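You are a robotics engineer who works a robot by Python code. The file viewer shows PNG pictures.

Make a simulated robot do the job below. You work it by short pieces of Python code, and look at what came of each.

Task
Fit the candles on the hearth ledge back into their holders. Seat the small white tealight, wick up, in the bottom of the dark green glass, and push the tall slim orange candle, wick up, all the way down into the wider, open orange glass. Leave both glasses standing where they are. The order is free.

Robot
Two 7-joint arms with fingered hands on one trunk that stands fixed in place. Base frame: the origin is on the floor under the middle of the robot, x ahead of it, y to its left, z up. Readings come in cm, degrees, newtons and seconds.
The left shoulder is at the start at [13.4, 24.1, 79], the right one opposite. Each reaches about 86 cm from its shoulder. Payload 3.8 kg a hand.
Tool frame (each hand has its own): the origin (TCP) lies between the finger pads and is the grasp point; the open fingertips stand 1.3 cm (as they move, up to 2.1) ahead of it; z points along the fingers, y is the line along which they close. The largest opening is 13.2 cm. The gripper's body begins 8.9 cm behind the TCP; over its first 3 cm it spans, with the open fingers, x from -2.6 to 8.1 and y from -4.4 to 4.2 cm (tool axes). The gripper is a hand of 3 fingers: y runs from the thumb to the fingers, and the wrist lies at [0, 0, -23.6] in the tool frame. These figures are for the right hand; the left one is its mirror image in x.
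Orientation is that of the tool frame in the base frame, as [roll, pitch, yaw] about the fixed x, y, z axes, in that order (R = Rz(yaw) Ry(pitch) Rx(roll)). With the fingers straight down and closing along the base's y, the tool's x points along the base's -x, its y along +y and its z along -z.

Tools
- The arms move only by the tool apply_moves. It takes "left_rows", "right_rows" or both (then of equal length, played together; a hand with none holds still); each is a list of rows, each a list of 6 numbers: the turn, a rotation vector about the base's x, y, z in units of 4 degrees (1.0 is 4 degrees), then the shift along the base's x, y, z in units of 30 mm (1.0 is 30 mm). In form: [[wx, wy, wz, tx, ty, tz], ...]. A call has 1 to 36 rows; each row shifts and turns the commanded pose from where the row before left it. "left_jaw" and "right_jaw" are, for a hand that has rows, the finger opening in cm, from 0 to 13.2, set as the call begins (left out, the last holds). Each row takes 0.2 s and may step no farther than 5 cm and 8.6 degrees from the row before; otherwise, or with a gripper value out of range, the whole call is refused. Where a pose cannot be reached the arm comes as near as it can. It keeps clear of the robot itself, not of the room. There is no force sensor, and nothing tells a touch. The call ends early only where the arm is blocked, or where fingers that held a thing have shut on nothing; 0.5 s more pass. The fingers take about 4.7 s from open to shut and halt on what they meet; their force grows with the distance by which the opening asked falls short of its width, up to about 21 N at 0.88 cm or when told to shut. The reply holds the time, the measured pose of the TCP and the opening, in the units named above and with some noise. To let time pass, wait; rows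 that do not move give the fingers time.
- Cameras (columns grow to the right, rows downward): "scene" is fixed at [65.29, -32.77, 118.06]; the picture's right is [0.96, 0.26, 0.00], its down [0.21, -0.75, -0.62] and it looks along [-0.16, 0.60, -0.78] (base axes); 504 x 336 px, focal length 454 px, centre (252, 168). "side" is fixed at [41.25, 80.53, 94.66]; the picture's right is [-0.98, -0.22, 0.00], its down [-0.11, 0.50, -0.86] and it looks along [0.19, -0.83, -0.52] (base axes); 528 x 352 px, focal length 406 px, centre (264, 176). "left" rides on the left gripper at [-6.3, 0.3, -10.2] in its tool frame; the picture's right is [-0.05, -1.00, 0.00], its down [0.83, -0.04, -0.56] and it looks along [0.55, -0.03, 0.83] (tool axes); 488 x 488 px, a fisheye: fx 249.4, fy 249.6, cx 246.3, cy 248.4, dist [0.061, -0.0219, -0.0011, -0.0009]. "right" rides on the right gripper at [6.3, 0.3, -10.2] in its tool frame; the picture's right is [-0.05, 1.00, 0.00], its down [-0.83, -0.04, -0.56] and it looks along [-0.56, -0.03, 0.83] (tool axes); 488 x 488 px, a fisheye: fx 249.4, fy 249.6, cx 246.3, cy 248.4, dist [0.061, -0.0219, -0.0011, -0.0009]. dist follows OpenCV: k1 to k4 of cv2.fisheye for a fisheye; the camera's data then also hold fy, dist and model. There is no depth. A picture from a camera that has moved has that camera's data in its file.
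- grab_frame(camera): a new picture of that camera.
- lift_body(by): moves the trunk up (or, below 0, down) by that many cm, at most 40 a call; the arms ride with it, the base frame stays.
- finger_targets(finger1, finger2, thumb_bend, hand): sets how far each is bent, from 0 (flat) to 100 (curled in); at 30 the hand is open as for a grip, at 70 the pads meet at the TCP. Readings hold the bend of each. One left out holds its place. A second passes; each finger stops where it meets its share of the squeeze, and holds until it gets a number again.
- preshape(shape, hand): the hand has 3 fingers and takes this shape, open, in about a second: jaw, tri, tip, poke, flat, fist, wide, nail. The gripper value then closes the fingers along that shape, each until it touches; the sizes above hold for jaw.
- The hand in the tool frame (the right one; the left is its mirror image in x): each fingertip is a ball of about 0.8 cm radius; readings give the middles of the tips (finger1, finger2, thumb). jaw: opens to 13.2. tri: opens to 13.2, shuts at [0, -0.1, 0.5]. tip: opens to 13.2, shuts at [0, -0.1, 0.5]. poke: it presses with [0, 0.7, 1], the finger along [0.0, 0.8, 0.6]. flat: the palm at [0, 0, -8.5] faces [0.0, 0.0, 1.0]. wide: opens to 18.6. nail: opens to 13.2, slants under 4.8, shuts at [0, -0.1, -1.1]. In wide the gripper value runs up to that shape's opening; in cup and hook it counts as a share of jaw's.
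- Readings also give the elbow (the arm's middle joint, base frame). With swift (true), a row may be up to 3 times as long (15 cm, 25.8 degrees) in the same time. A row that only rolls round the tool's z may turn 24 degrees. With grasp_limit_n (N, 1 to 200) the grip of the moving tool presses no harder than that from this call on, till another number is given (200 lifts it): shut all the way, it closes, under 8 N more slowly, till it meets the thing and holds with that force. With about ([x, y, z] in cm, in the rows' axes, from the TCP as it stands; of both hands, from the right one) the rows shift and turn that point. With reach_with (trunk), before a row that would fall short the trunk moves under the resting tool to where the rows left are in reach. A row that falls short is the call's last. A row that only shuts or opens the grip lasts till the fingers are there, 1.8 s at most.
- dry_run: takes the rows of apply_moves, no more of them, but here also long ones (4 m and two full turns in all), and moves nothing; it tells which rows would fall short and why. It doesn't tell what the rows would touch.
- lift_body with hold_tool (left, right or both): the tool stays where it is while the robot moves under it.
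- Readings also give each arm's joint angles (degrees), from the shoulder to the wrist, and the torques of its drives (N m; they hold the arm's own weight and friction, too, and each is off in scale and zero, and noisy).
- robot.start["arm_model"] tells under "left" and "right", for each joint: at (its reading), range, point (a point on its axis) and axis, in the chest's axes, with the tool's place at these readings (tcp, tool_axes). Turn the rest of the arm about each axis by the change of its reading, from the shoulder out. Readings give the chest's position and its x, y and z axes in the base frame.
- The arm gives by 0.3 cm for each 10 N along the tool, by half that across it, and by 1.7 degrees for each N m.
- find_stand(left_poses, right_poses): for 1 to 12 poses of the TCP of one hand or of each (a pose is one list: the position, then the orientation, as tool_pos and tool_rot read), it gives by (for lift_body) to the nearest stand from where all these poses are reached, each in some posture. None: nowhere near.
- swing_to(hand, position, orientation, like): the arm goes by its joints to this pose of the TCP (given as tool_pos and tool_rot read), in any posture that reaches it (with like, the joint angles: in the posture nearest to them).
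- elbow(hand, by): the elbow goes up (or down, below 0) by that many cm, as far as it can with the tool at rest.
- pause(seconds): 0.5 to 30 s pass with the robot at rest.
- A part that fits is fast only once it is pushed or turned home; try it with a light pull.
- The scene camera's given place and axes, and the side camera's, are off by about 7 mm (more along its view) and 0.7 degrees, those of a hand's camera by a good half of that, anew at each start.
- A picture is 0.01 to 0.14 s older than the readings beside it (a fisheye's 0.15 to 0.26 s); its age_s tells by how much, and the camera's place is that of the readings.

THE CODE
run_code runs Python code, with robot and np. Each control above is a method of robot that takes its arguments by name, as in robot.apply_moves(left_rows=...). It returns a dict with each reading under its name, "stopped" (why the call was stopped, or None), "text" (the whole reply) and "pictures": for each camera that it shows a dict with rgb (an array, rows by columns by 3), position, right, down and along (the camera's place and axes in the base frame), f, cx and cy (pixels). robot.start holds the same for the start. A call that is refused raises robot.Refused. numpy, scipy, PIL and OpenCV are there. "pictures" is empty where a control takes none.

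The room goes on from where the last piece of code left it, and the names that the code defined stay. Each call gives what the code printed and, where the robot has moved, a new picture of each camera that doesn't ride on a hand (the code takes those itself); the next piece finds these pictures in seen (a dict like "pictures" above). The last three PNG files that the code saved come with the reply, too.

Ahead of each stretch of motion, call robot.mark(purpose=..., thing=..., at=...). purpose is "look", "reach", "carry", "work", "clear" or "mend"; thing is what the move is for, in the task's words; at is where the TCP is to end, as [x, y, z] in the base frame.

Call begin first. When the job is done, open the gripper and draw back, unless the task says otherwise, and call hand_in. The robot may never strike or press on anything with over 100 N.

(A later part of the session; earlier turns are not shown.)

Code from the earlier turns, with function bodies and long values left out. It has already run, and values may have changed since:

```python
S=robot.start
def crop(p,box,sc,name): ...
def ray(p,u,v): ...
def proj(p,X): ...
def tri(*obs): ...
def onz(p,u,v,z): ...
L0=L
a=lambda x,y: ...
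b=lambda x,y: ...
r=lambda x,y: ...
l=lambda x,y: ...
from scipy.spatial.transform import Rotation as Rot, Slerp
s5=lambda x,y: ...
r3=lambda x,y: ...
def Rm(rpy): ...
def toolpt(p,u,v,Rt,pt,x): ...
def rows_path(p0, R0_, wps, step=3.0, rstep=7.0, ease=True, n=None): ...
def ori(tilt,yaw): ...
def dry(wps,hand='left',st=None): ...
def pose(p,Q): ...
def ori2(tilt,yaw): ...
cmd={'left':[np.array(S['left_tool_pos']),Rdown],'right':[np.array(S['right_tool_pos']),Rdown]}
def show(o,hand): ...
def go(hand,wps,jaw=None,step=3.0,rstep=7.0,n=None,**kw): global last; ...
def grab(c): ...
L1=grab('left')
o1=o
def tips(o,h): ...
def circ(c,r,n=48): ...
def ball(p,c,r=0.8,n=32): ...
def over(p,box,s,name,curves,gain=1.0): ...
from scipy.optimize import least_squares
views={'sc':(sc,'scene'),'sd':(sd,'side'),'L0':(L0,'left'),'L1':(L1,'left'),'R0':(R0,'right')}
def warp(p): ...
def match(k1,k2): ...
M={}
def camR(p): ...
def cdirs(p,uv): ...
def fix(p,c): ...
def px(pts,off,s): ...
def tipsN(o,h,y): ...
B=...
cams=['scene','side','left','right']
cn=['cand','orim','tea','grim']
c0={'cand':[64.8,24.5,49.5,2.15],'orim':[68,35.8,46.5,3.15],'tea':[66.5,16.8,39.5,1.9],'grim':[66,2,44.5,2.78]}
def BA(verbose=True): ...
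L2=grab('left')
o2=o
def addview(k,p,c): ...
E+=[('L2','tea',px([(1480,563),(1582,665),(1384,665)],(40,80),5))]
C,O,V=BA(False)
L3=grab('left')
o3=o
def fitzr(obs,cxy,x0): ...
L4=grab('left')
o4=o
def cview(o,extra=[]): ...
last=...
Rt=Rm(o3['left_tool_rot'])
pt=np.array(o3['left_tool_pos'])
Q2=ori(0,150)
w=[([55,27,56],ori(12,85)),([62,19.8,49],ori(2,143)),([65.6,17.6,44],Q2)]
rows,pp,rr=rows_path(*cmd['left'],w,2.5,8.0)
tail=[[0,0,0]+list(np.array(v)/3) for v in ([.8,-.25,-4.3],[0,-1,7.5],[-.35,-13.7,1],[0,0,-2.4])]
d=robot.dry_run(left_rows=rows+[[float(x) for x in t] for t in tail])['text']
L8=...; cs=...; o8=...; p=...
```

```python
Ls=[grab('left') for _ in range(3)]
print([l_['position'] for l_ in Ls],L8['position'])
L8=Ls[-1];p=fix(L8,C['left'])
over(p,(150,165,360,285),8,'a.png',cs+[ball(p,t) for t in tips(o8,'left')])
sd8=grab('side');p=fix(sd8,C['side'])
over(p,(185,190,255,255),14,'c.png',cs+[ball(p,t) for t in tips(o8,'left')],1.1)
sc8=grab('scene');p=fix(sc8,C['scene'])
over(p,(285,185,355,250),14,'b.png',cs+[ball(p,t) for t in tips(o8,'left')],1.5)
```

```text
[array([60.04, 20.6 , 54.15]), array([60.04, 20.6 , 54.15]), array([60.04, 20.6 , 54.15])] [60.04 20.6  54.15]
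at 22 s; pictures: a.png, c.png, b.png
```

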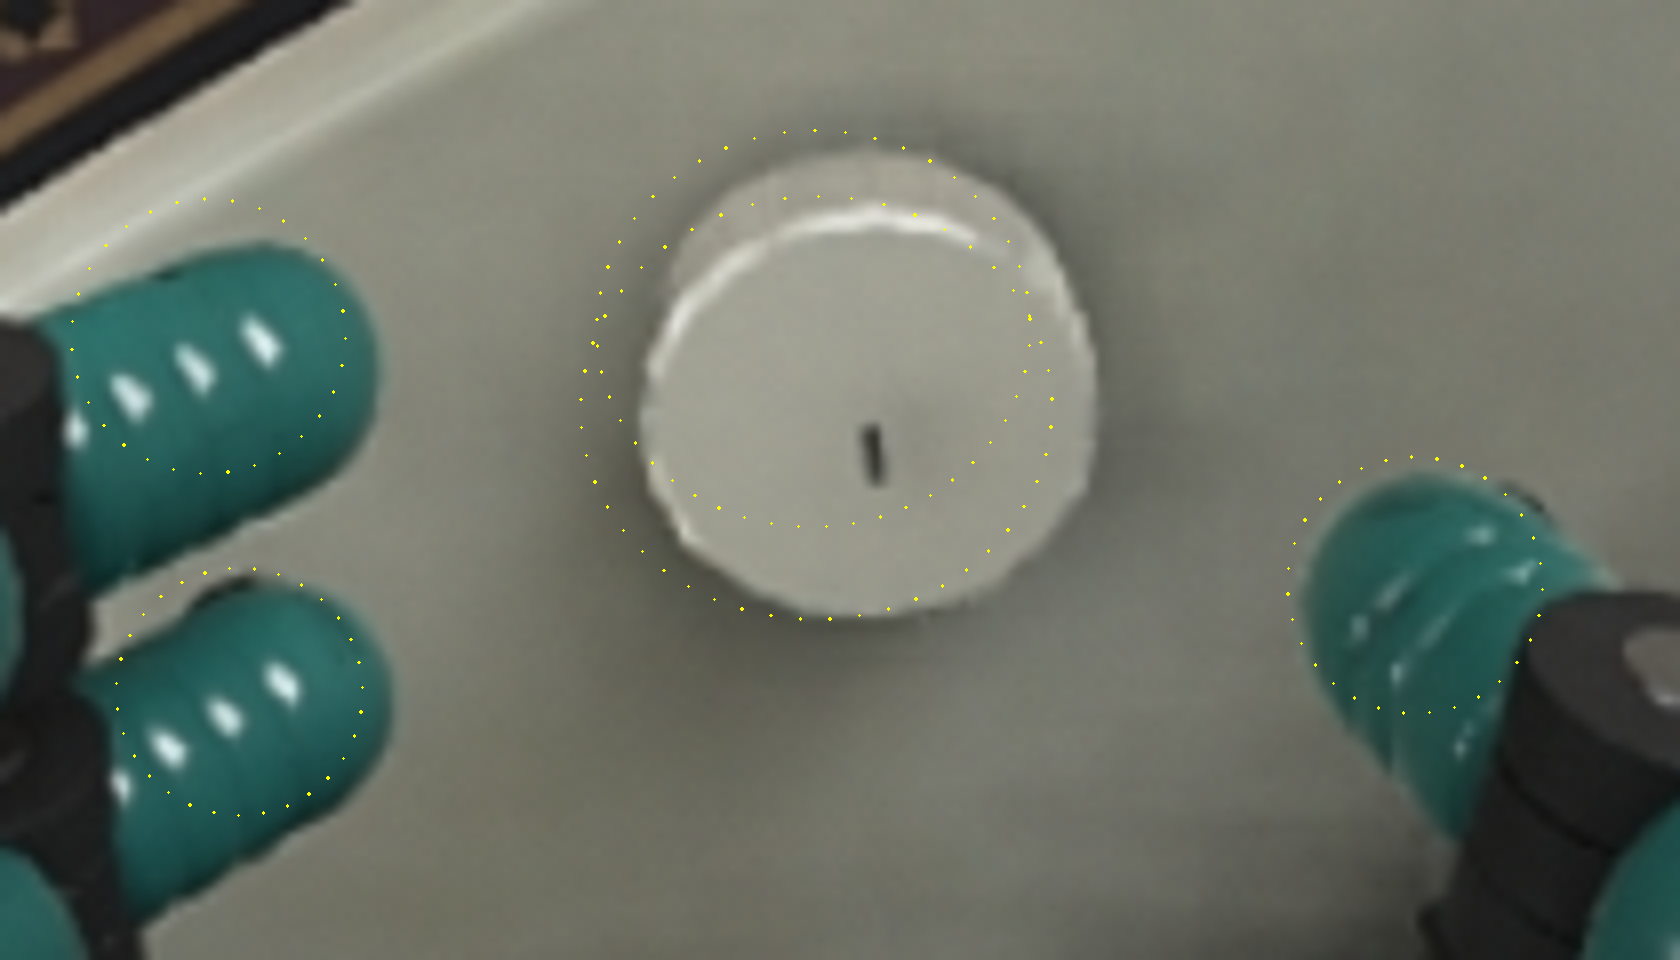

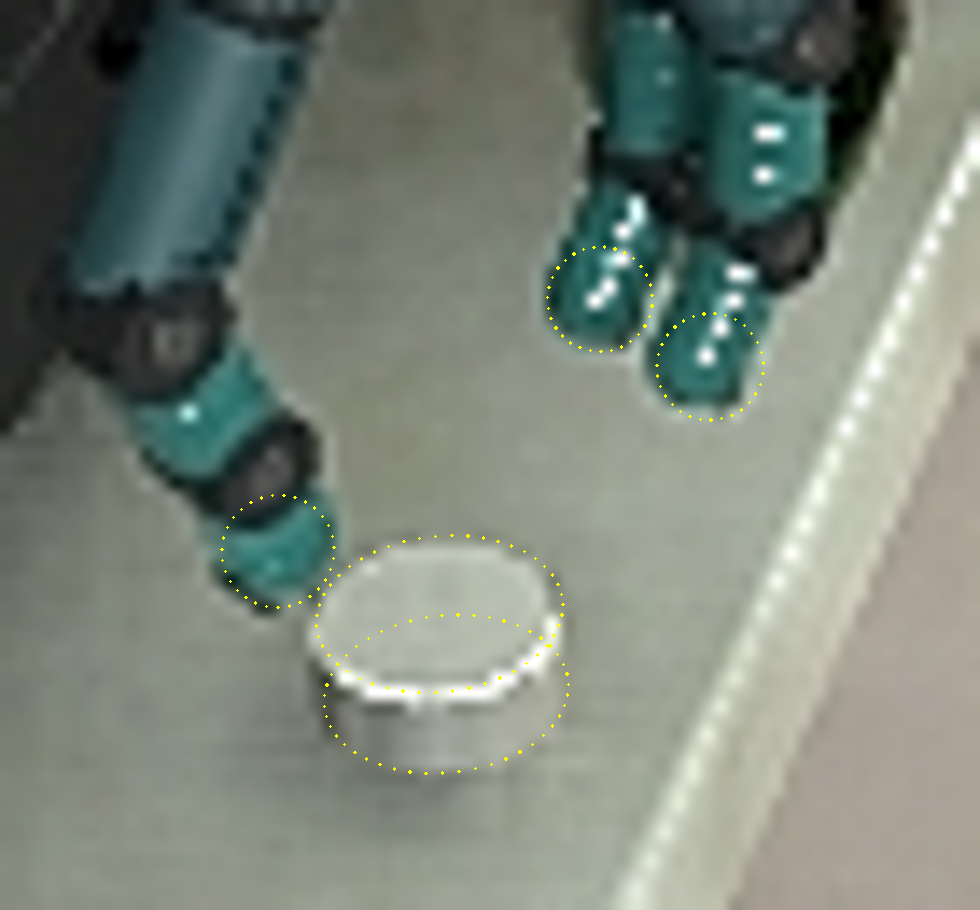

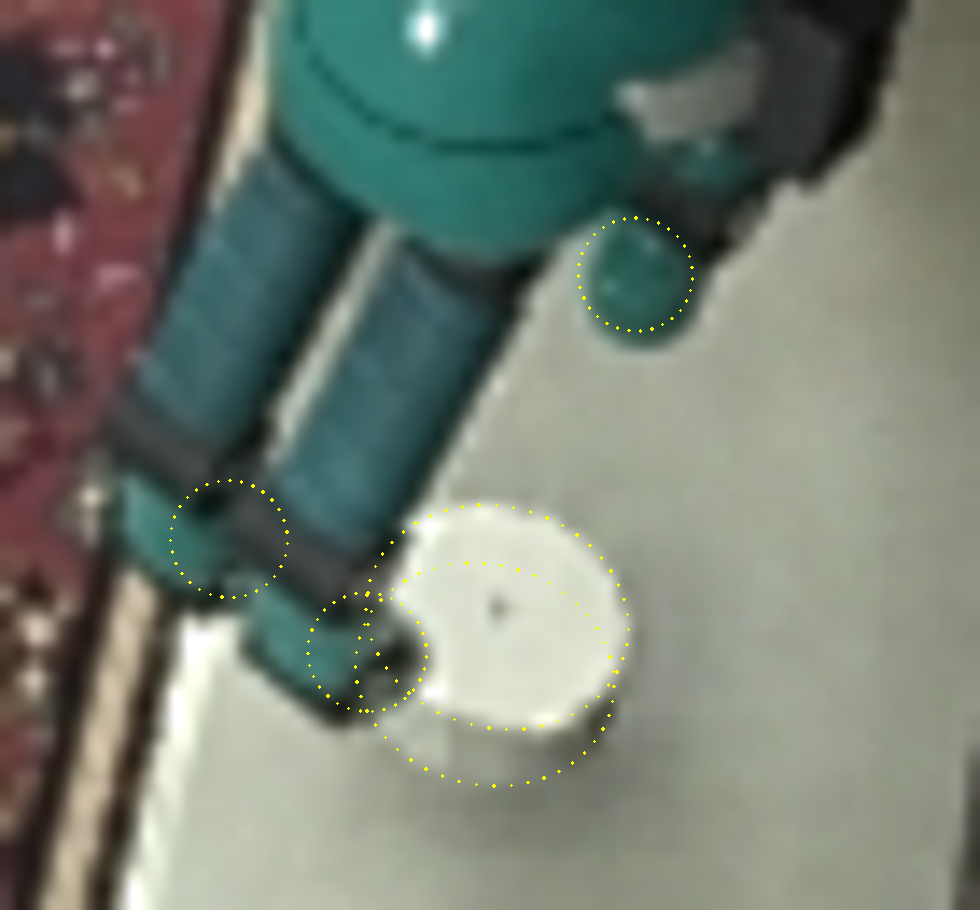

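```python
addview('L8',L8,'left')
E+=[('L8','tea',px([(872,207),(1098,410),(640,420),(860,618),(1030,560),(700,553),(690,290)],(150,165),8))]
E+=[('L8','teab',px([(865,147),(740,185),(1000,190)],(150,165),8))]
E+=[('sd','tea',px([(445,541),(307,630),(562,618),(430,701)],(185,190),14)),('sd','teab',px([(435,775)],(185,190),14))]
T8=tipsN(o8,'left',3.63);T2=tipsN(o2,'left',3.92)
B+=[('L8',T8[0],px([(258,243),(380,370),(342,280),(345,462)],(150,165),8)),('L8',T8[1],px([(285,585),(394,700),(360,617),(360,785)],(150,165),8)),('L8',T8[2],px([(1425,472),(1302,605),(1340,510),(1320,680)],(150,165),8))]
B+=[('L2',T2[0],px([(680,577),(757,655),(735,598),(735,715)],(40,80),5)),('L2',T2[1],px([(700,788),(769,858),(745,915)],(40,80),5)),('L2',T2[2],px([(1468,720),(1387,800),(1410,745)],(40,80),5))]
B+=[('sc',T8[2],px([(642,350),(581,290),(702,298)],(285,185),14)),('sd',T8[0],px([(698,408),(646,358),(745,385)],(185,190),14)),('sd',T8[1],px([(598,348),(546,295),(640,325)],(185,190),14))]
def BA(verbose=True):
    hv=[k for k in views if views[k][1] in('left','right')]
    Ed=[(v,n,cdirs(views[v][0],u)) for v,n,u in E];Bd=[(v,c,cdirs(views[v][0],u)) for v,c,u in B]
    Md=[(k1,k2,cdirs(views[k1][0],m[:,0]),cdirs(views[k2][0],m[:,1])) for (k1,k2),m in M.items()]
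    x0=np.r_[np.zeros(24),np.concatenate([c0[n] for n in cn]),37.8,0.5,np.zeros(6*len(hv))]
    def f(x,parts=False):
        C={n:x[6*i:6*i+6] for i,n in enumerate(cams)};O={n:x[24+4*i:28+4*i] for i,n in enumerate(cn)}
        for n in('cand','tea'):O[n+'b']=np.r_[O[n][:2],x[40],O[n][3]]
        H={k:x[42+6*i:48+6*i] for i,k in enumerate(hv)}
        V={k:fix(v[0],C[v[1]]+H.get(k,0)) for k,v in views.items()}
        out=[]
        for n in cams: out.append((n,C[n]/(np.array([.5,.5,.8,.5,.5,.5]) if n in('scene','side') else np.array([.25,.25,.4,.3,.3,.3]))))
        for k in hv: out.append((k,H[k]/np.array([.08,.08,.08,.08,.08,.08])))
        for v,n,d in Ed:
            p=V[v];d=d@camR(p).T;t=(O[n][2]-p['position'][2])/d[:,2];X=p['position']+d*t[:,None]
            out.append((v+n,(np.linalg.norm(X[:,:2]-O[n][:2],axis=1)-O[n][3])/(t/p['f']*0.6)))
        for v,c,d in Bd:
            p=fix(views[v][0],C[views[v][1]]);d=d@camR(p).T;w=c-p['position']
            out.append((v+'ball',(np.linalg.norm(np.cross(d,w),axis=1)-0.79)/(np.linalg.norm(w)/p['f']*0.7+0.02)))
        for k1,k2,d1,d2 in Md:
            Xs=[]
            for p,d in((V[k1],d1),(V[k2],d2)):
                d=d@camR(p).T;Xs.append(p['position']+d*((x[41]-p['position'][2])/d[:,2])[:,None])
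            out.append((k1+k2,((Xs[0]-Xs[1])[:,:2]/0.15).ravel()))
        if parts:return out,C,O,V
        return np.concatenate([o[1] for o in out])
    s=least_squares(f,x0,loss='soft_l1');out,C,O,V=f(s.x,True)
    if verbose: print([(n,round(float(np.sqrt((r_**2).mean())),2)) for n,r_ in out])
    for k in C:print(k,C[k].round(2))
    for k in O:print(k,O[k].round(2))
    for k in hv:print(k,(V[k]['position']-fix(views[k][0],C[views[k][1]])['position']).round(2))
    return C,O,V
C,O,V=BA()
```

```text
[('scene', 0.71), ('side', 0.68), ('left', 0.76), ('right', 0.8), ('L0', 0.58), ('L1', 0.93), ('R0', 0.69), ('L2', 0.98), ('L8', 3.41), ('L1cand', 0.31), ('L1orim', 0.47), ('L1tea', 0.8), ('L1grim', 0.61), ('sccand', 0.57), ('sccandb', 0.34), ('scorim', 0.97), ('sctea', 0.53), ('scgrim', 0.44), ('sdcand', 1.07), ('sdcandb', 0.4), ('sdorim', 0.42), ('sdgrim', 0.65), ('R0grim', 0.88), ('R0cand', 0.88), ('L2cand', 0.69), ('L2orim', 1.34), ('L2tea', 1.64), ('L8tea', 0.55), ('L8teab', 0.41), ('sdtea', 0.48), ('sdteab', 0.21), ('L1ball', 1.38), ('L1ball', 1.91), ('L1ball', 1.2), ('scball', 0.4), ('scball', 0.27), ('scball', 0.55), ('sdball', 0.8), ('sdball', 0.69), ('R0ball', 0.87), ('R0ball', 0.31), ('R0ball', 0.76), ('L8ball', 1.6), ('L8ball', 0.9), ('L8ball', 0.53), ('L2ball', 1.74), ('L2ball', 1.08), ('L2ball', 0.61), ('scball', 0.76), ('sdball', 0.71), ('sdball', 0.23), ('scL0', 0.23), ('scL1', 0.21), ('scR0', 0.21), ('sdL0', 0.65), ('sdL1', 0.2), ('sdR0', 0.18), ('L0L1', 0.74), ('L0R0', 0.11), ('L1R0', 0.15), ('L2L0', 1.53), ('L2R0', 0.18), ('L2sd', 0.3), ('L8L0', 0.16), ('L8R0', 0.12), ('L8sd', 0.21)]
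scene [ 0.32 -0.24  0.    0.53  0.18  0.53]
side [ 0.32 -0.06 -0.64 -0.04 -0.59 -0.27]
left [-0.41 -0.14  0.23 -0.04  0.11 -0.02]
right [-0.18 -0.25  0.52  0.21 -0.04 -0.08]
cand [64.8  25.07 49.54  2.16]
orim [67.93 36.28 46.54  3.08]
tea [66.43 17.51 39.63  1.88]
grim [66.04  2.69 44.58  2.76]
candb [64.8  25.07 38.09  2.16]
teab [66.43 17.51 38.09  1.88]
L0 [-0.06 -0.04  0.03]
L1 [-0.11  0.   -0.06]
R0 [0.06 0.1  0.05]
L2 [-0.05 -0.05 -0.14]
L8 [-0.3  -0.01  0.46]
at 22 s; pictures: none, as the robot has not moved
```

```python
def BA(verbose=True):
    hv=[k for k in views if views[k][1] in('left','right')]
    Ed=[(v,n,cdirs(views[v][0],u)) for v,n,u in E];Bd=[(v,c,cdirs(views[v][0],u)) for v,c,u in B]
    Md=[(k1,k2,cdirs(views[k1][0],m[:,0]),cdirs(views[k2][0],m[:,1])) for (k1,k2),m in M.items()]
    x0=np.r_[np.zeros(24),np.concatenate([c0[n] for n in cn]),37.8,0.5,np.zeros(6*len(hv)),0,0,0.79]
    def f(x,parts=False):
        C={n:x[6*i:6*i+6] for i,n in enumerate(cams)};O={n:x[24+4*i:28+4*i] for i,n in enumerate(cn)}
        for n in('cand','tea'):O[n+'b']=np.r_[O[n][:2],x[40],O[n][3]]
        H={k:x[42+6*i:48+6*i] for i,k in enumerate(hv)}
        V={k:fix(v[0],C[v[1]]+H.get(k,0)) for k,v in views.items()}
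        out=[]
        for n in cams: out.append((n,C[n]/(np.array([.5,.5,.8,.5,.5,.5]) if n in('scene','side') else np.array([.25,.25,.4,.3,.3,.3]))))
        for k in hv: out.append((k,np.tile(H[k]/0.08/3,9)))
        for v,n,d in Ed:
            p=V[v];d=d@camR(p).T;t=(O[n][2]-p['position'][2])/d[:,2];X=p['position']+d*t[:,None]
            out.append((v+n,((np.linalg.norm(X[:,:2]-O[n][:2],axis=1)-O[n][3])/(t/p['f'])-(x[-3] if n=='tea' else x[-2]))/0.6))
        for v,c,d in Bd:
            p=fix(views[v][0],C[views[v][1]]);d=d@camR(p).T;w=c-p['position']
            out.append((v+'ball',(np.linalg.norm(np.cross(d,w),axis=1)-x[-1]-x[-2]*np.linalg.norm(w)/p['f'])/(np.linalg.norm(w)/p['f']*0.7+0.02)))
        for k1,k2,d1,d2 in Md:
            Xs=[]
            for p,d in((V[k1],d1),(V[k2],d2)):
                d=d@camR(p).T;Xs.append(p['position']+d*((x[41]-p['position'][2])/d[:,2])[:,None])
            out.append((k1+k2,((Xs[0]-Xs[1])[:,:2]/0.1).ravel()))
        if parts:return out,C,O,V
        return np.concatenate([o[1] for o in out])
    s=least_squares(f,x0,loss='soft_l1');out,C,O,V=f(s.x,True)
    if verbose: print([(n,round(float(np.sqrt((r_**2).mean())),2)) for n,r_ in out])
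    for k in C:print(k,C[k].round(2))
    for k in O:print(k,O[k].round(2))
    for k in hv:print(k,(V[k]['position']-fix(views[k][0],C[views[k][1]])['position']).round(2))
    print(s.x[-3:],s.x[41])
    return C,O,V
C,O,V=BA()
p=fix(L8,C['left'])
print([onz(p,*px((871,424),(150,165),8),z) for z in (39.5,39.6,39.7)])
```

```text
[('scene', 0.7), ('side', 0.7), ('left', 0.76), ('right', 0.81), ('L0', 0.22), ('L1', 0.3), ('R0', 0.19), ('L2', 0.41), ('L8', 0.93), ('L1cand', 0.29), ('L1orim', 0.48), ('L1tea', 1.18), ('L1grim', 0.75), ('sccand', 0.97), ('sccandb', 0.59), ('scorim', 1.03), ('sctea', 0.81), ('scgrim', 0.51), ('sdcand', 0.99), ('sdcandb', 0.5), ('sdorim', 0.39), ('sdgrim', 0.67), ('R0grim', 1.03), ('R0cand', 0.69), ('L2cand', 0.7), ('L2orim', 1.23), ('L2tea', 2.21), ('L8tea', 0.74), ('L8teab', 0.53), ('sdtea', 0.6), ('sdteab', 0.23), ('L1ball', 1.39), ('L1ball', 1.95), ('L1ball', 1.16), ('scball', 0.65), ('scball', 0.49), ('scball', 0.54), ('sdball', 0.99), ('sdball', 0.89), ('R0ball', 0.95), ('R0ball', 0.39), ('R0ball', 0.6), ('L8ball', 1.59), ('L8ball', 0.87), ('L8ball', 0.55), ('L2ball', 1.71), ('L2ball', 1.07), ('L2ball', 0.6), ('scball', 0.86), ('sdball', 0.79), ('sdball', 0.37), ('scL0', 0.33), ('scL1', 0.29), ('scR0', 0.28), ('sdL0', 0.97), ('sdL1', 0.27), ('sdR0', 0.24), ('L0L1', 1.12), ('L0R0', 0.15), ('L1R0', 0.2), ('L2L0', 2.29), ('L2R0', 0.2), ('L2sd', 0.38), ('L8L0', 0.19), ('L8R0', 0.16), ('L8sd', 0.29)]
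scene [ 0.33 -0.16 -0.14  0.54  0.18  0.52]
side [ 0.29  0.02 -0.72 -0.02 -0.6  -0.29]
left [-0.41 -0.14  0.23 -0.04  0.1   0.  ]
right [-0.18 -0.24  0.54  0.23 -0.04 -0.1 ]
cand [64.83 25.06 49.49  2.14]
orim [67.98 36.3  46.44  3.06]
tea [66.47 17.53 39.58  1.84]
grim [66.09  2.64 44.5   2.7 ]
candb [64.83 25.06 38.04  2.14]
teab [66.47 17.53 38.04  1.84]
L0 [-0.07 -0.03  0.01]
L1 [-0.08 -0.01 -0.08]
R0 [0.07 0.06 0.05]
L2 [-0.02 -0.07 -0.19]
L8 [-0.22  0.01  0.37]
[0.43443216 0.38096986 0.77222352] 0.19999745353830437
[array([66.59, 17.63, 39.5 ]), array([66.54, 17.65, 39.6 ]), array([66.5 , 17.67, 39.7 ])]
at 22 s; pictures: none, as the robot has not moved
```

```python
o=go('left',[([66.6,17.68,39.62],Q2)],jaw=4.7,step=1.4)
L9=grab('left');o9=o
def tview(o,cs,bl=(150,140,360,310),bs=(185,200,255,260),bc=(285,195,355,260)):
    p=fix(grab('left'),C['left']);over(p,bl,7,'a.png',cs+[ball(p,t) for t in tips(o,'left')])
    p=fix(grab('side'),C['side']);over(p,bs,14,'c.png',cs+[ball(p,t) for t in tips(o,'left')],1.1)
    p=fix(grab('scene'),C['scene']);over(p,bc,14,'b.png',cs+[ball(p,t) for t in tips(o,'left')],1.5)
cs=[circ([66.54,17.65,39.58],1.84),circ([66.54,17.65,38.04],1.84)]
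tview(o,cs)
```

```text
None t 23.1 [66.63, 17.7, 39.58] [179.9, -0.1, -30.1] gap 4.67 [56.0, 56.0, 56.0] [[-1.18, 3.22, 0.53], [1.18, 3.1, 0.4], [0.02, -3.28, 0.35]] 
 [95.0, 43.5, -46.0, 67.8, -120.1, 89.4, 97.9] [13.37, 4.19, 4.87, 2.5, -0.26, -0.15, -0.04] elbow [41.5, 34.35, 65.01] chest [10.25, -0.03, 80.93]
at 23 s; pictures: scene, side, a.png, c.png, b.png
```

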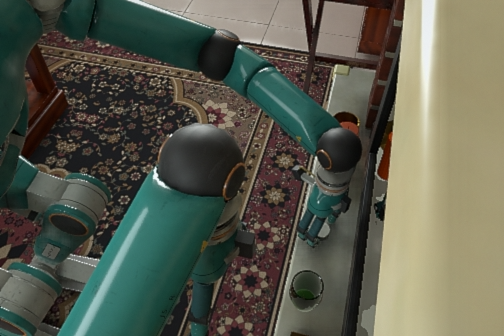

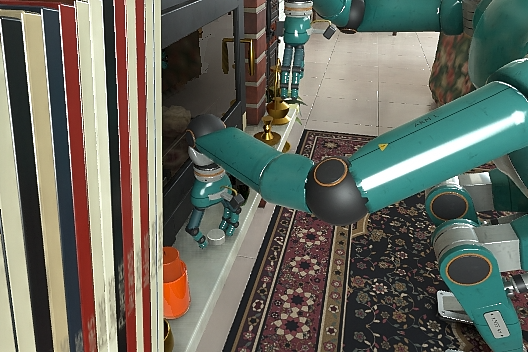

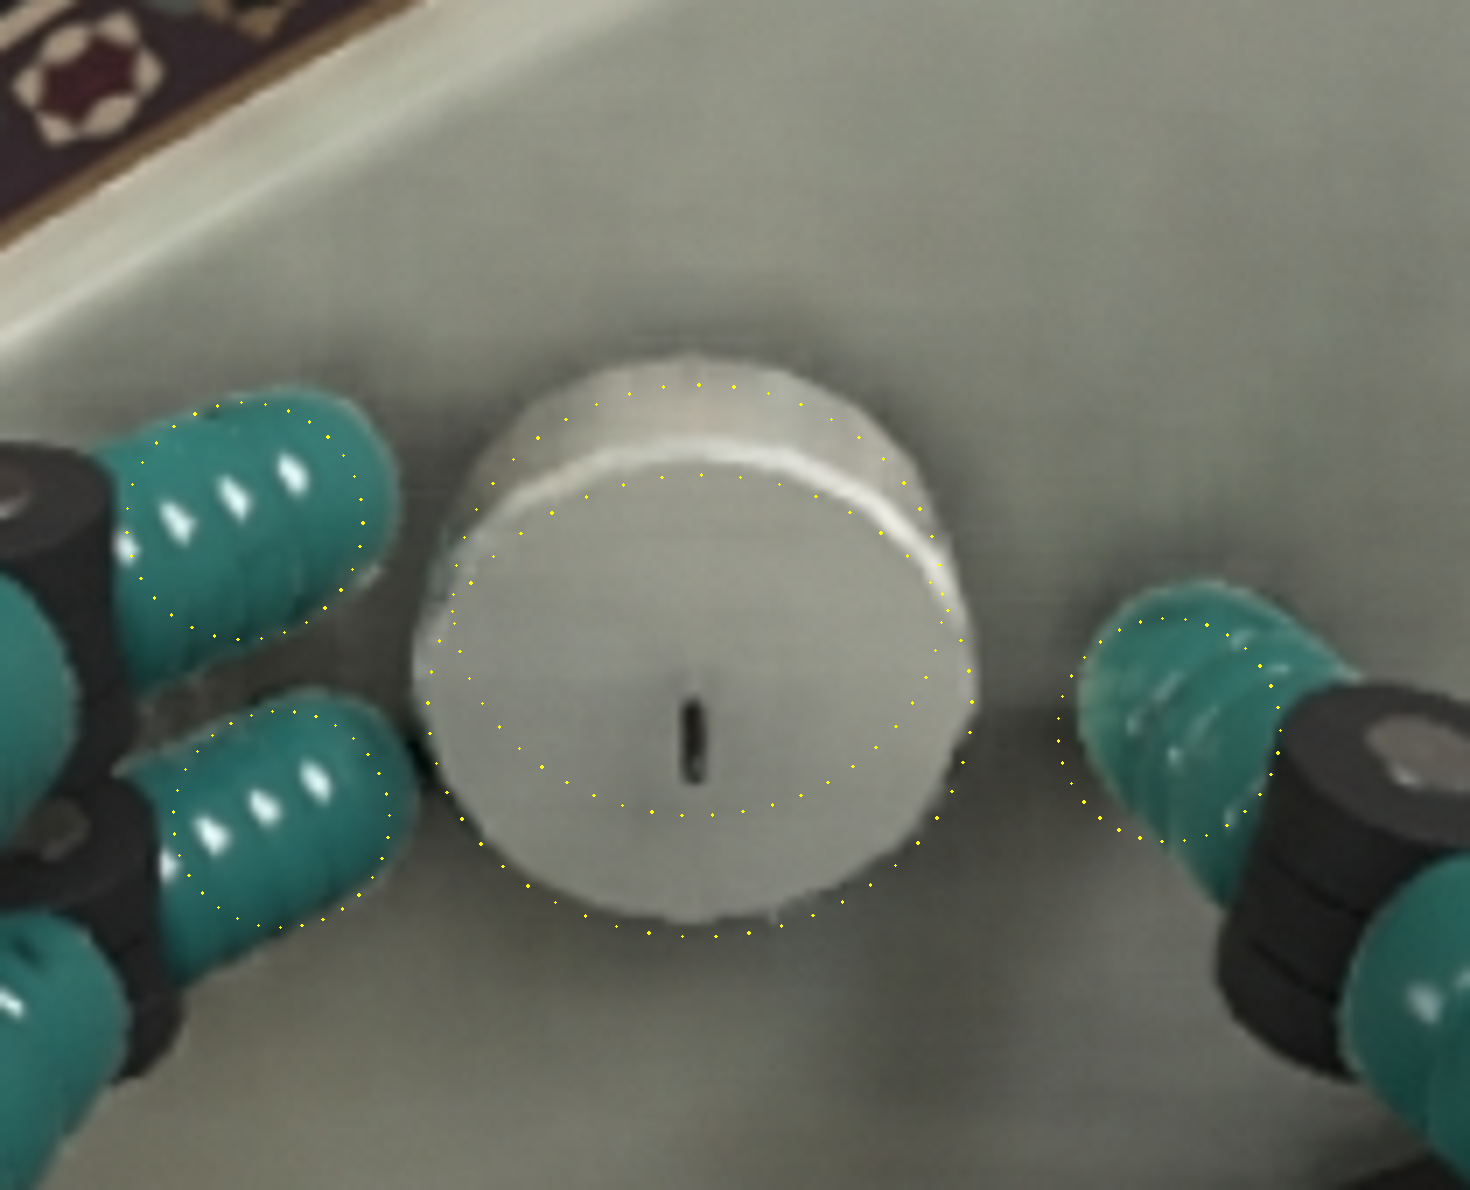

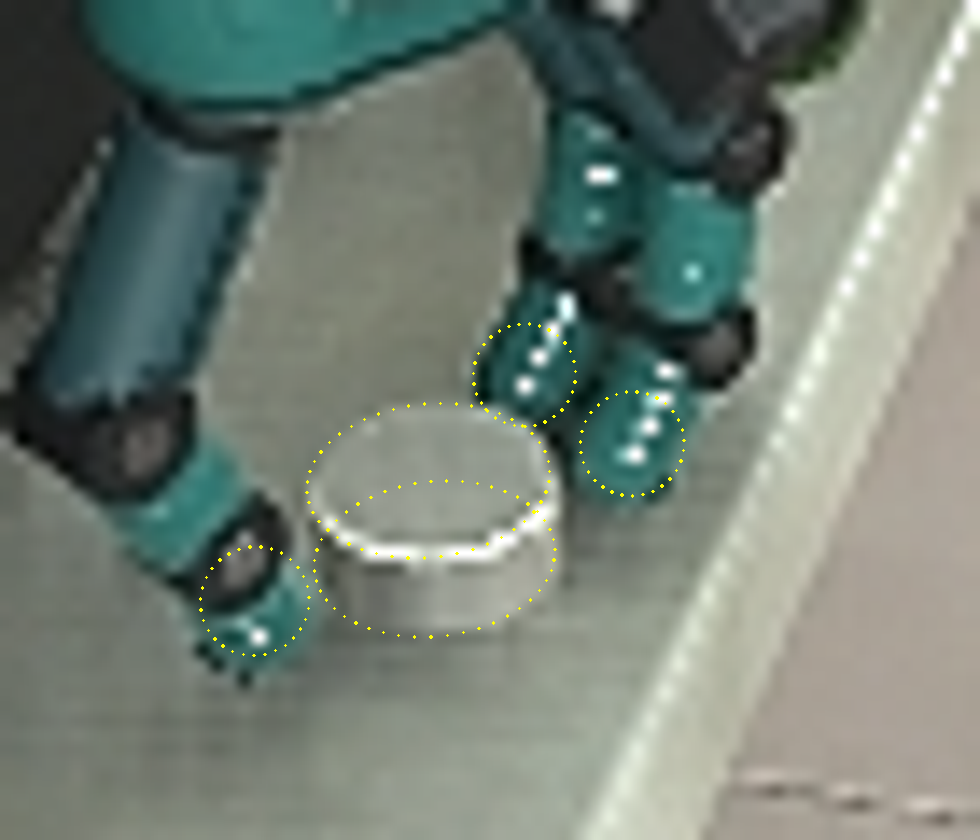

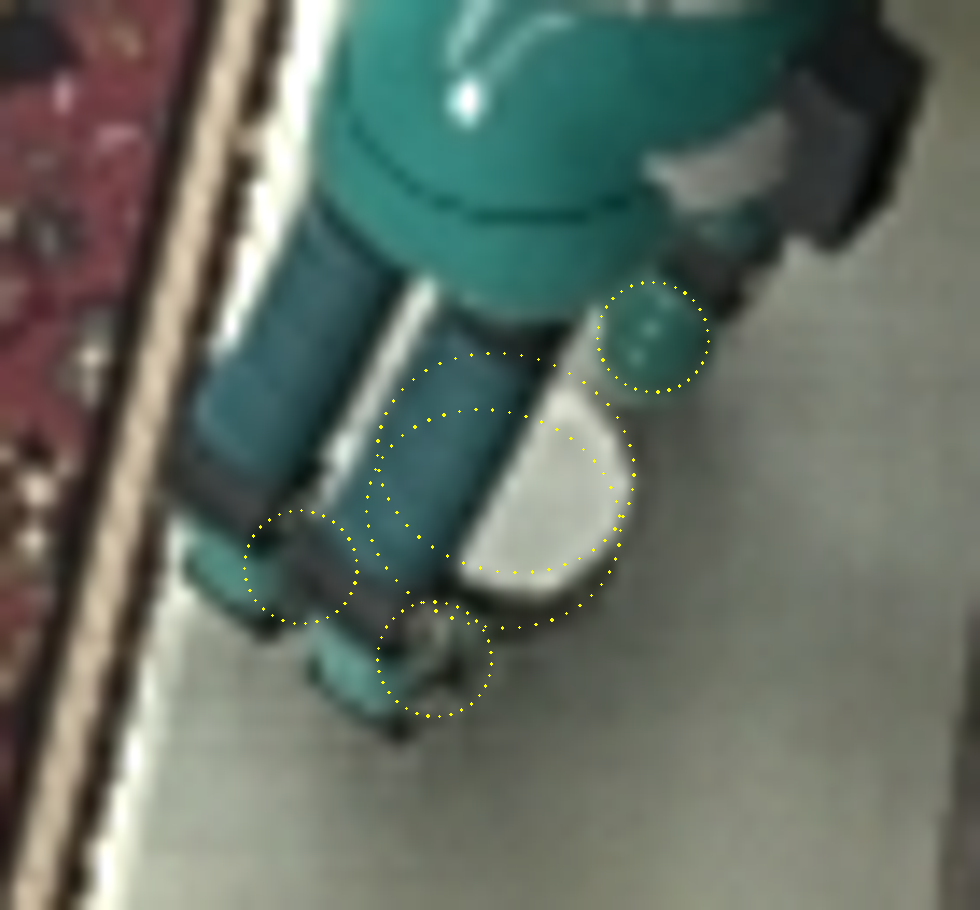

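```python
pairs=[(L0,S),(L1,o1),(L2,o2),(L3,o3),(L4,o4),(L8,o8),(L9,o9)]
ps=[Rm(o_['left_tool_rot']).inv().apply(l_['position']-np.array(o_['left_tool_pos'])) for l_,o_ in pairs];print(np.round(ps,2),np.mean(ps,0))
Rc=Rot.concatenate([Rm(o_['left_tool_rot']).inv()*Rot.from_matrix(camR(l_)) for l_,o_ in pairs]).mean().as_matrix()
LT=dict(L9);LT['position']=np.array([-6.3,.3,-10.2]);LT['right'],LT['down'],LT['along']=Rc.T
tt=lambda y:np.array([[-1.2,y,.5],[1.2,y,.5],[0,-y-.1,.39]])
BB=[]
for v,y in (('L1',4.5),('L2',3.9),('L8',3.63)):
    BB+=list(zip(tt(y),[u for vv,c,u in B if vv==v]))
BB+=list(zip(tt(3.17),[px([(290,386),(401,497),(368,418)],(150,140),7),px([(315,688),(418,792),(388,718)],(150,140),7),px([(1195,581),(1077,692),(1110,613)],(150,140),7)]))
def f(x):
    p=fix(LT,np.r_[x[:3],C['left'][3:]])
    return [np.linalg.norm(np.cross(ray(p,*q)[1],c-p['position']))-x[3] for c,U in BB for q in U]
s=least_squares(f,[0,0,0,.8]);print(s.x,s.fun.std())
CL=np.r_[s.x[:3],C['left'][3:]];LTc=fix(LT,CL)
def fitc(p,U,r,z0):
    def f(x): return [np.linalg.norm((lambda o_,d:(o_+d*(x[2]-o_[2])/d[2]))(*ray(p,*q))[:2]-x[:2])-r for q in U]
    s=least_squares(f,list(onz(p,*np.mean(U,0),z0)));return s.x.round(2),round(s.fun.std(),3)
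U9=px([(700,440),(981,690),(412,670),(695,922),(900,845),(490,845),(880,500),(520,492)],(150,140),7)
U8=[u for v,n,u in E if v=='L8' and n=='tea'][0]
for r_ in (1.8,1.85,1.9): print(r_,fitc(LTc,U9,r_,0),fitc(LTc,U8,r_,4))
```

```text
[[ -6.26   0.41 -10.28]
 [ -6.32   0.43 -10.2 ]
 [ -6.2    0.36 -10.36]
 [ -6.35   0.5  -10.28]
 [ -6.26   0.35 -10.25]
 [ -6.2    0.28 -10.27]
 [ -6.37   0.18 -10.22]] [ -6.28012644   0.35822102 -10.26480268]
[-0.46369539 -0.03220028  0.09389216  0.78543715] 0.04034065822267958
1.8 (array([-0.43,  0.32, -0.65]), np.float64(0.012)) (array([ 0.71, -0.39,  3.9 ]), np.float64(0.009))
1.85 (array([-0.27,  0.31, -0.39]), np.float64(0.012)) (array([ 0.9 , -0.42,  4.29]), np.float64(0.009))
1.9 (array([-0.11,  0.29, -0.13]), np.float64(0.013)) (array([ 1.09, -0.45,  4.68]), np.float64(0.01))
at 23 s; pictures: none, as the robot has not moved
```

```python
dlt=np.array([-0.16,-0.11,0.12])
o=robot.apply_moves(left_rows=[[0,0,0]+[float(x) for x in dlt/3]]+[[0]*6]*4,left_jaw=0,grasp_limit_n=6);last=o;cmd['left'][0]=cmd['left'][0]+dlt;show(o,'left')
o10=o;L10=grab('left')
tview(o,cs)
```

```text
None t 24.4 [66.48, 17.69, 39.66] [179.9, -0.1, -30.1] gap 3.18 [61.0, 61.0, 60.0] [[-1.24, 2.29, 0.43], [1.2, 2.39, 0.5], [0.03, -2.43, 0.39]] 
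 [94.9, 43.8, -45.9, 68.5, -120.1, 89.6, 98.3] [13.55, 4.7, 5.09, 2.61, -0.12, -0.09, 0.02] elbow [41.64, 34.03, 65.07] chest [10.25, -0.03, 80.93]
at 24 s; pictures: scene, side, a.png, c.png, b.png
```

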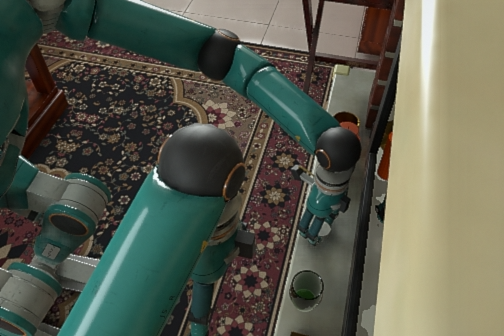

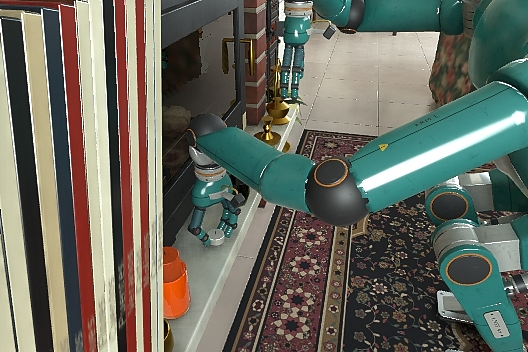

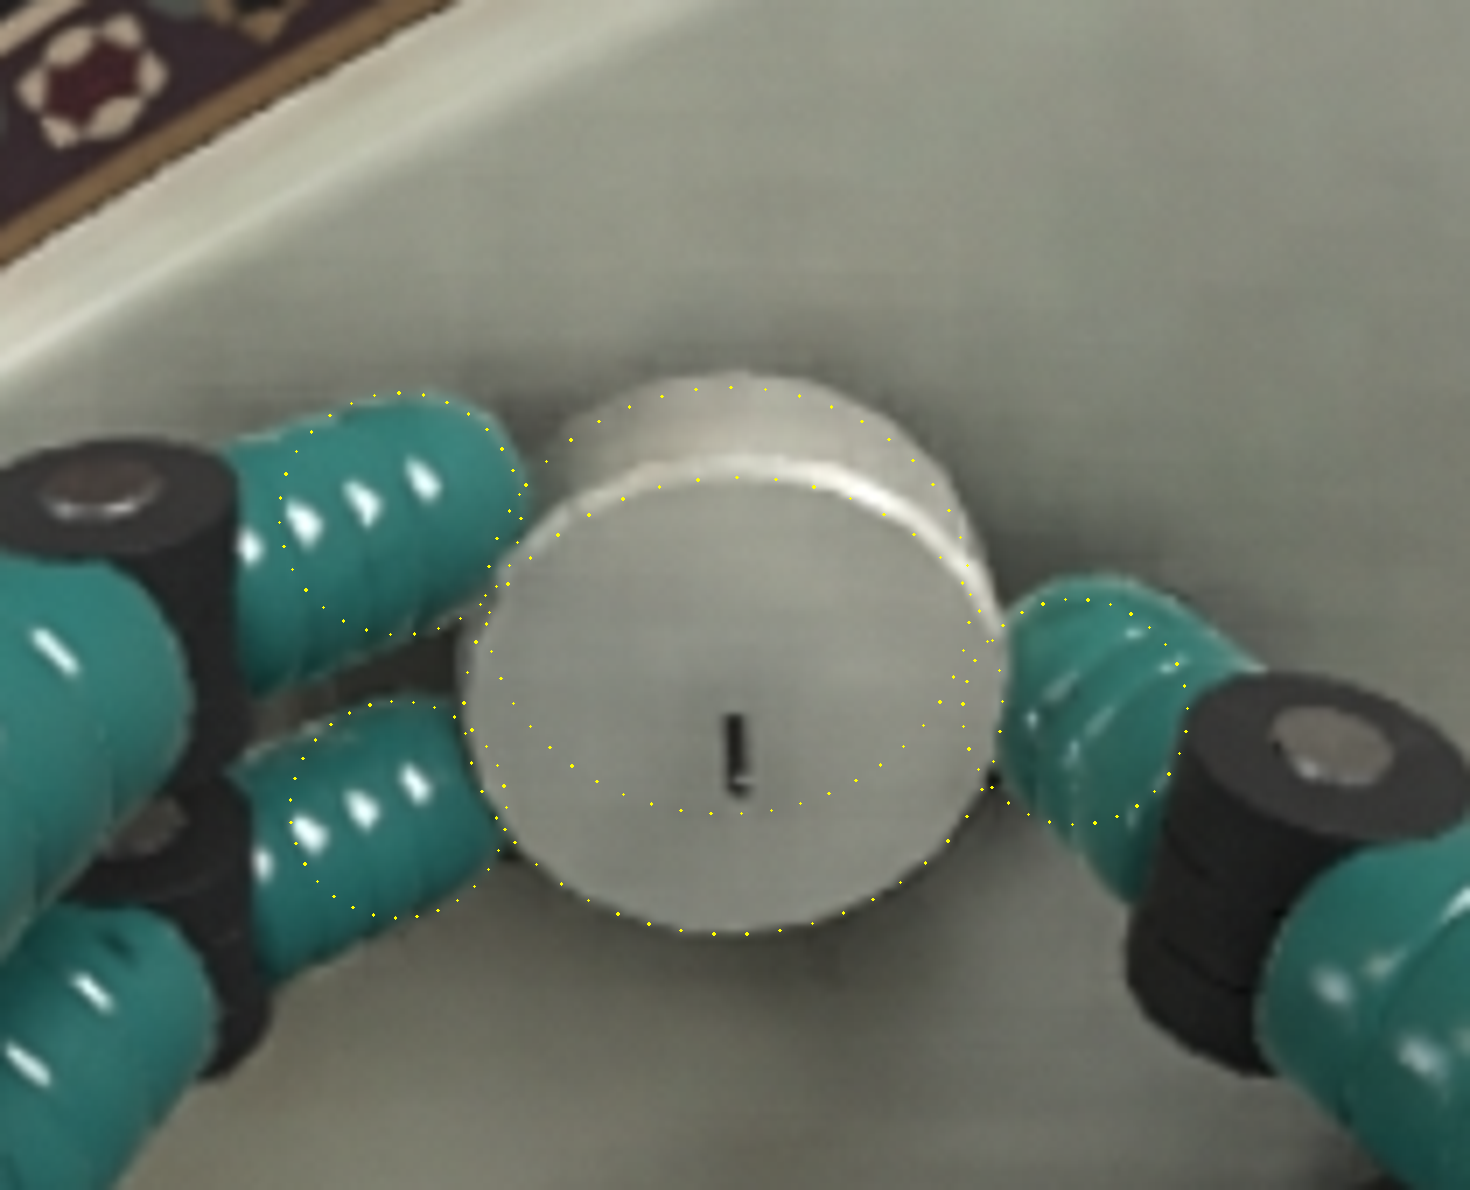

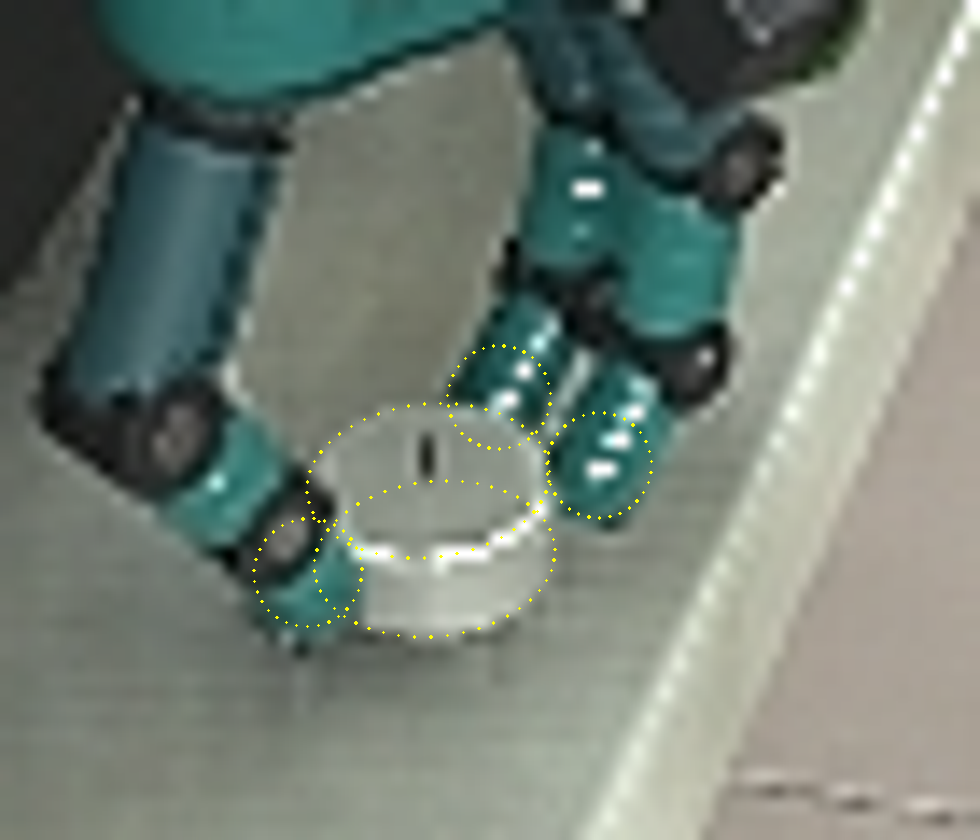

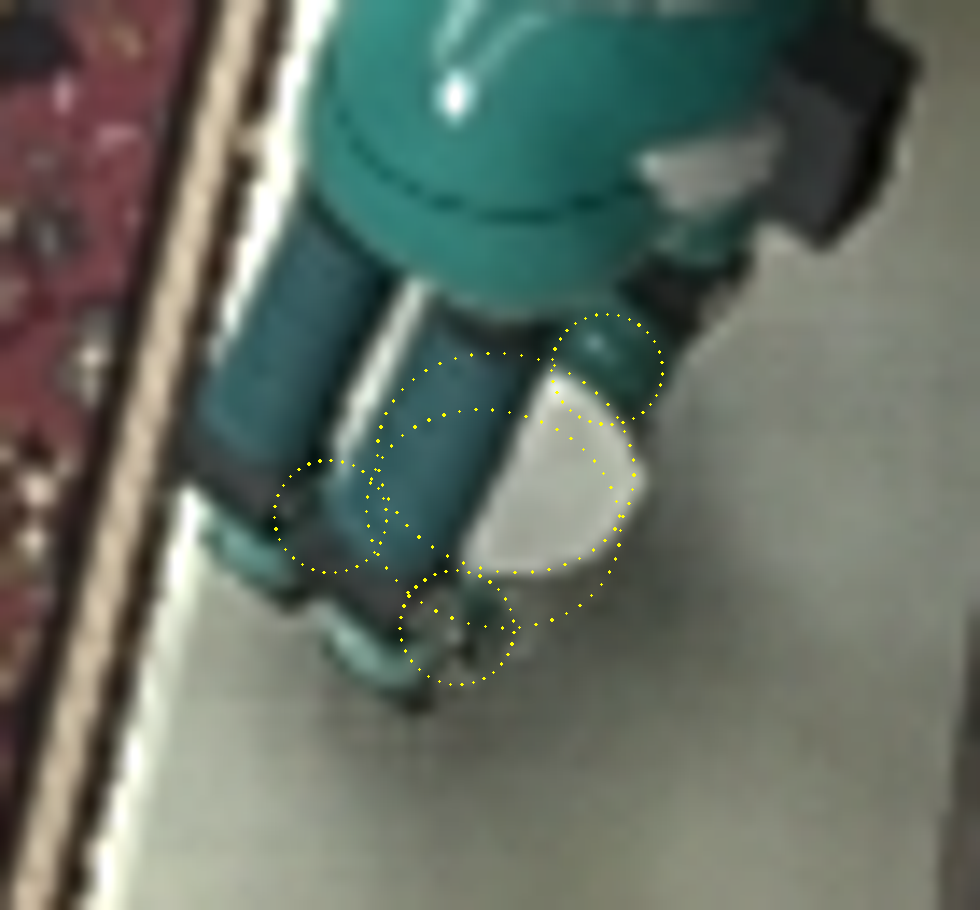

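```python
w=[([66.35,17.0,43],Q2),([66.1,12.5,47.8],Q2),([66.05,6,48.6],Q2),([66.08,2.75,47.2],Q2)]
rows,pp,rr=rows_path(*cmd['left'],w,2.0)
d=robot.dry_run(left_rows=rows+[[0,0,0,0,0,-.45]])['text'];print(d)
if 'every row' in d:
    robot.mark(purpose='carry',thing='small white tealight',at=[66.1,2.7,45.9])
    o=robot.apply_moves(left_rows=rows+[[0]*6]);last=o;cmd['left'][0]=np.array(w[-1][0]);show(o,'left')
    o11=o;L11=grab('left')
    cs=[circ(O['grim'][:3],2.73)]
    tview(o,cs,(150,130,360,300),(205,150,275,210),(275,245,345,315))
```

```text
every row is in reach
left fingertips at the last pose, as now bent (base frame): [[63.9, 1.4, 45.4], [65.9, 0.1, 45.4], [67.3, 5.0, 45.4]]
None t 27.0 [66.09, 2.79, 47.28] [179.9, -0.1, -30.1] gap 3.18 [61.0, 61.0, 60.0] [[-1.24, 2.29, 0.43], [1.2, 2.39, 0.5], [0.03, -2.43, 0.39]] 
 [108.2, 28.8, -49.0, 63.4, -120.6, 97.6, 110.3] [15.32, 2.88, 4.84, 3.2, -0.16, -0.13, -0.02] elbow [44.97, 24.23, 68.45] chest [10.26, -0.03, 80.93]
at 27 s; pictures: scene, side, a.png, c.png, b.png
```

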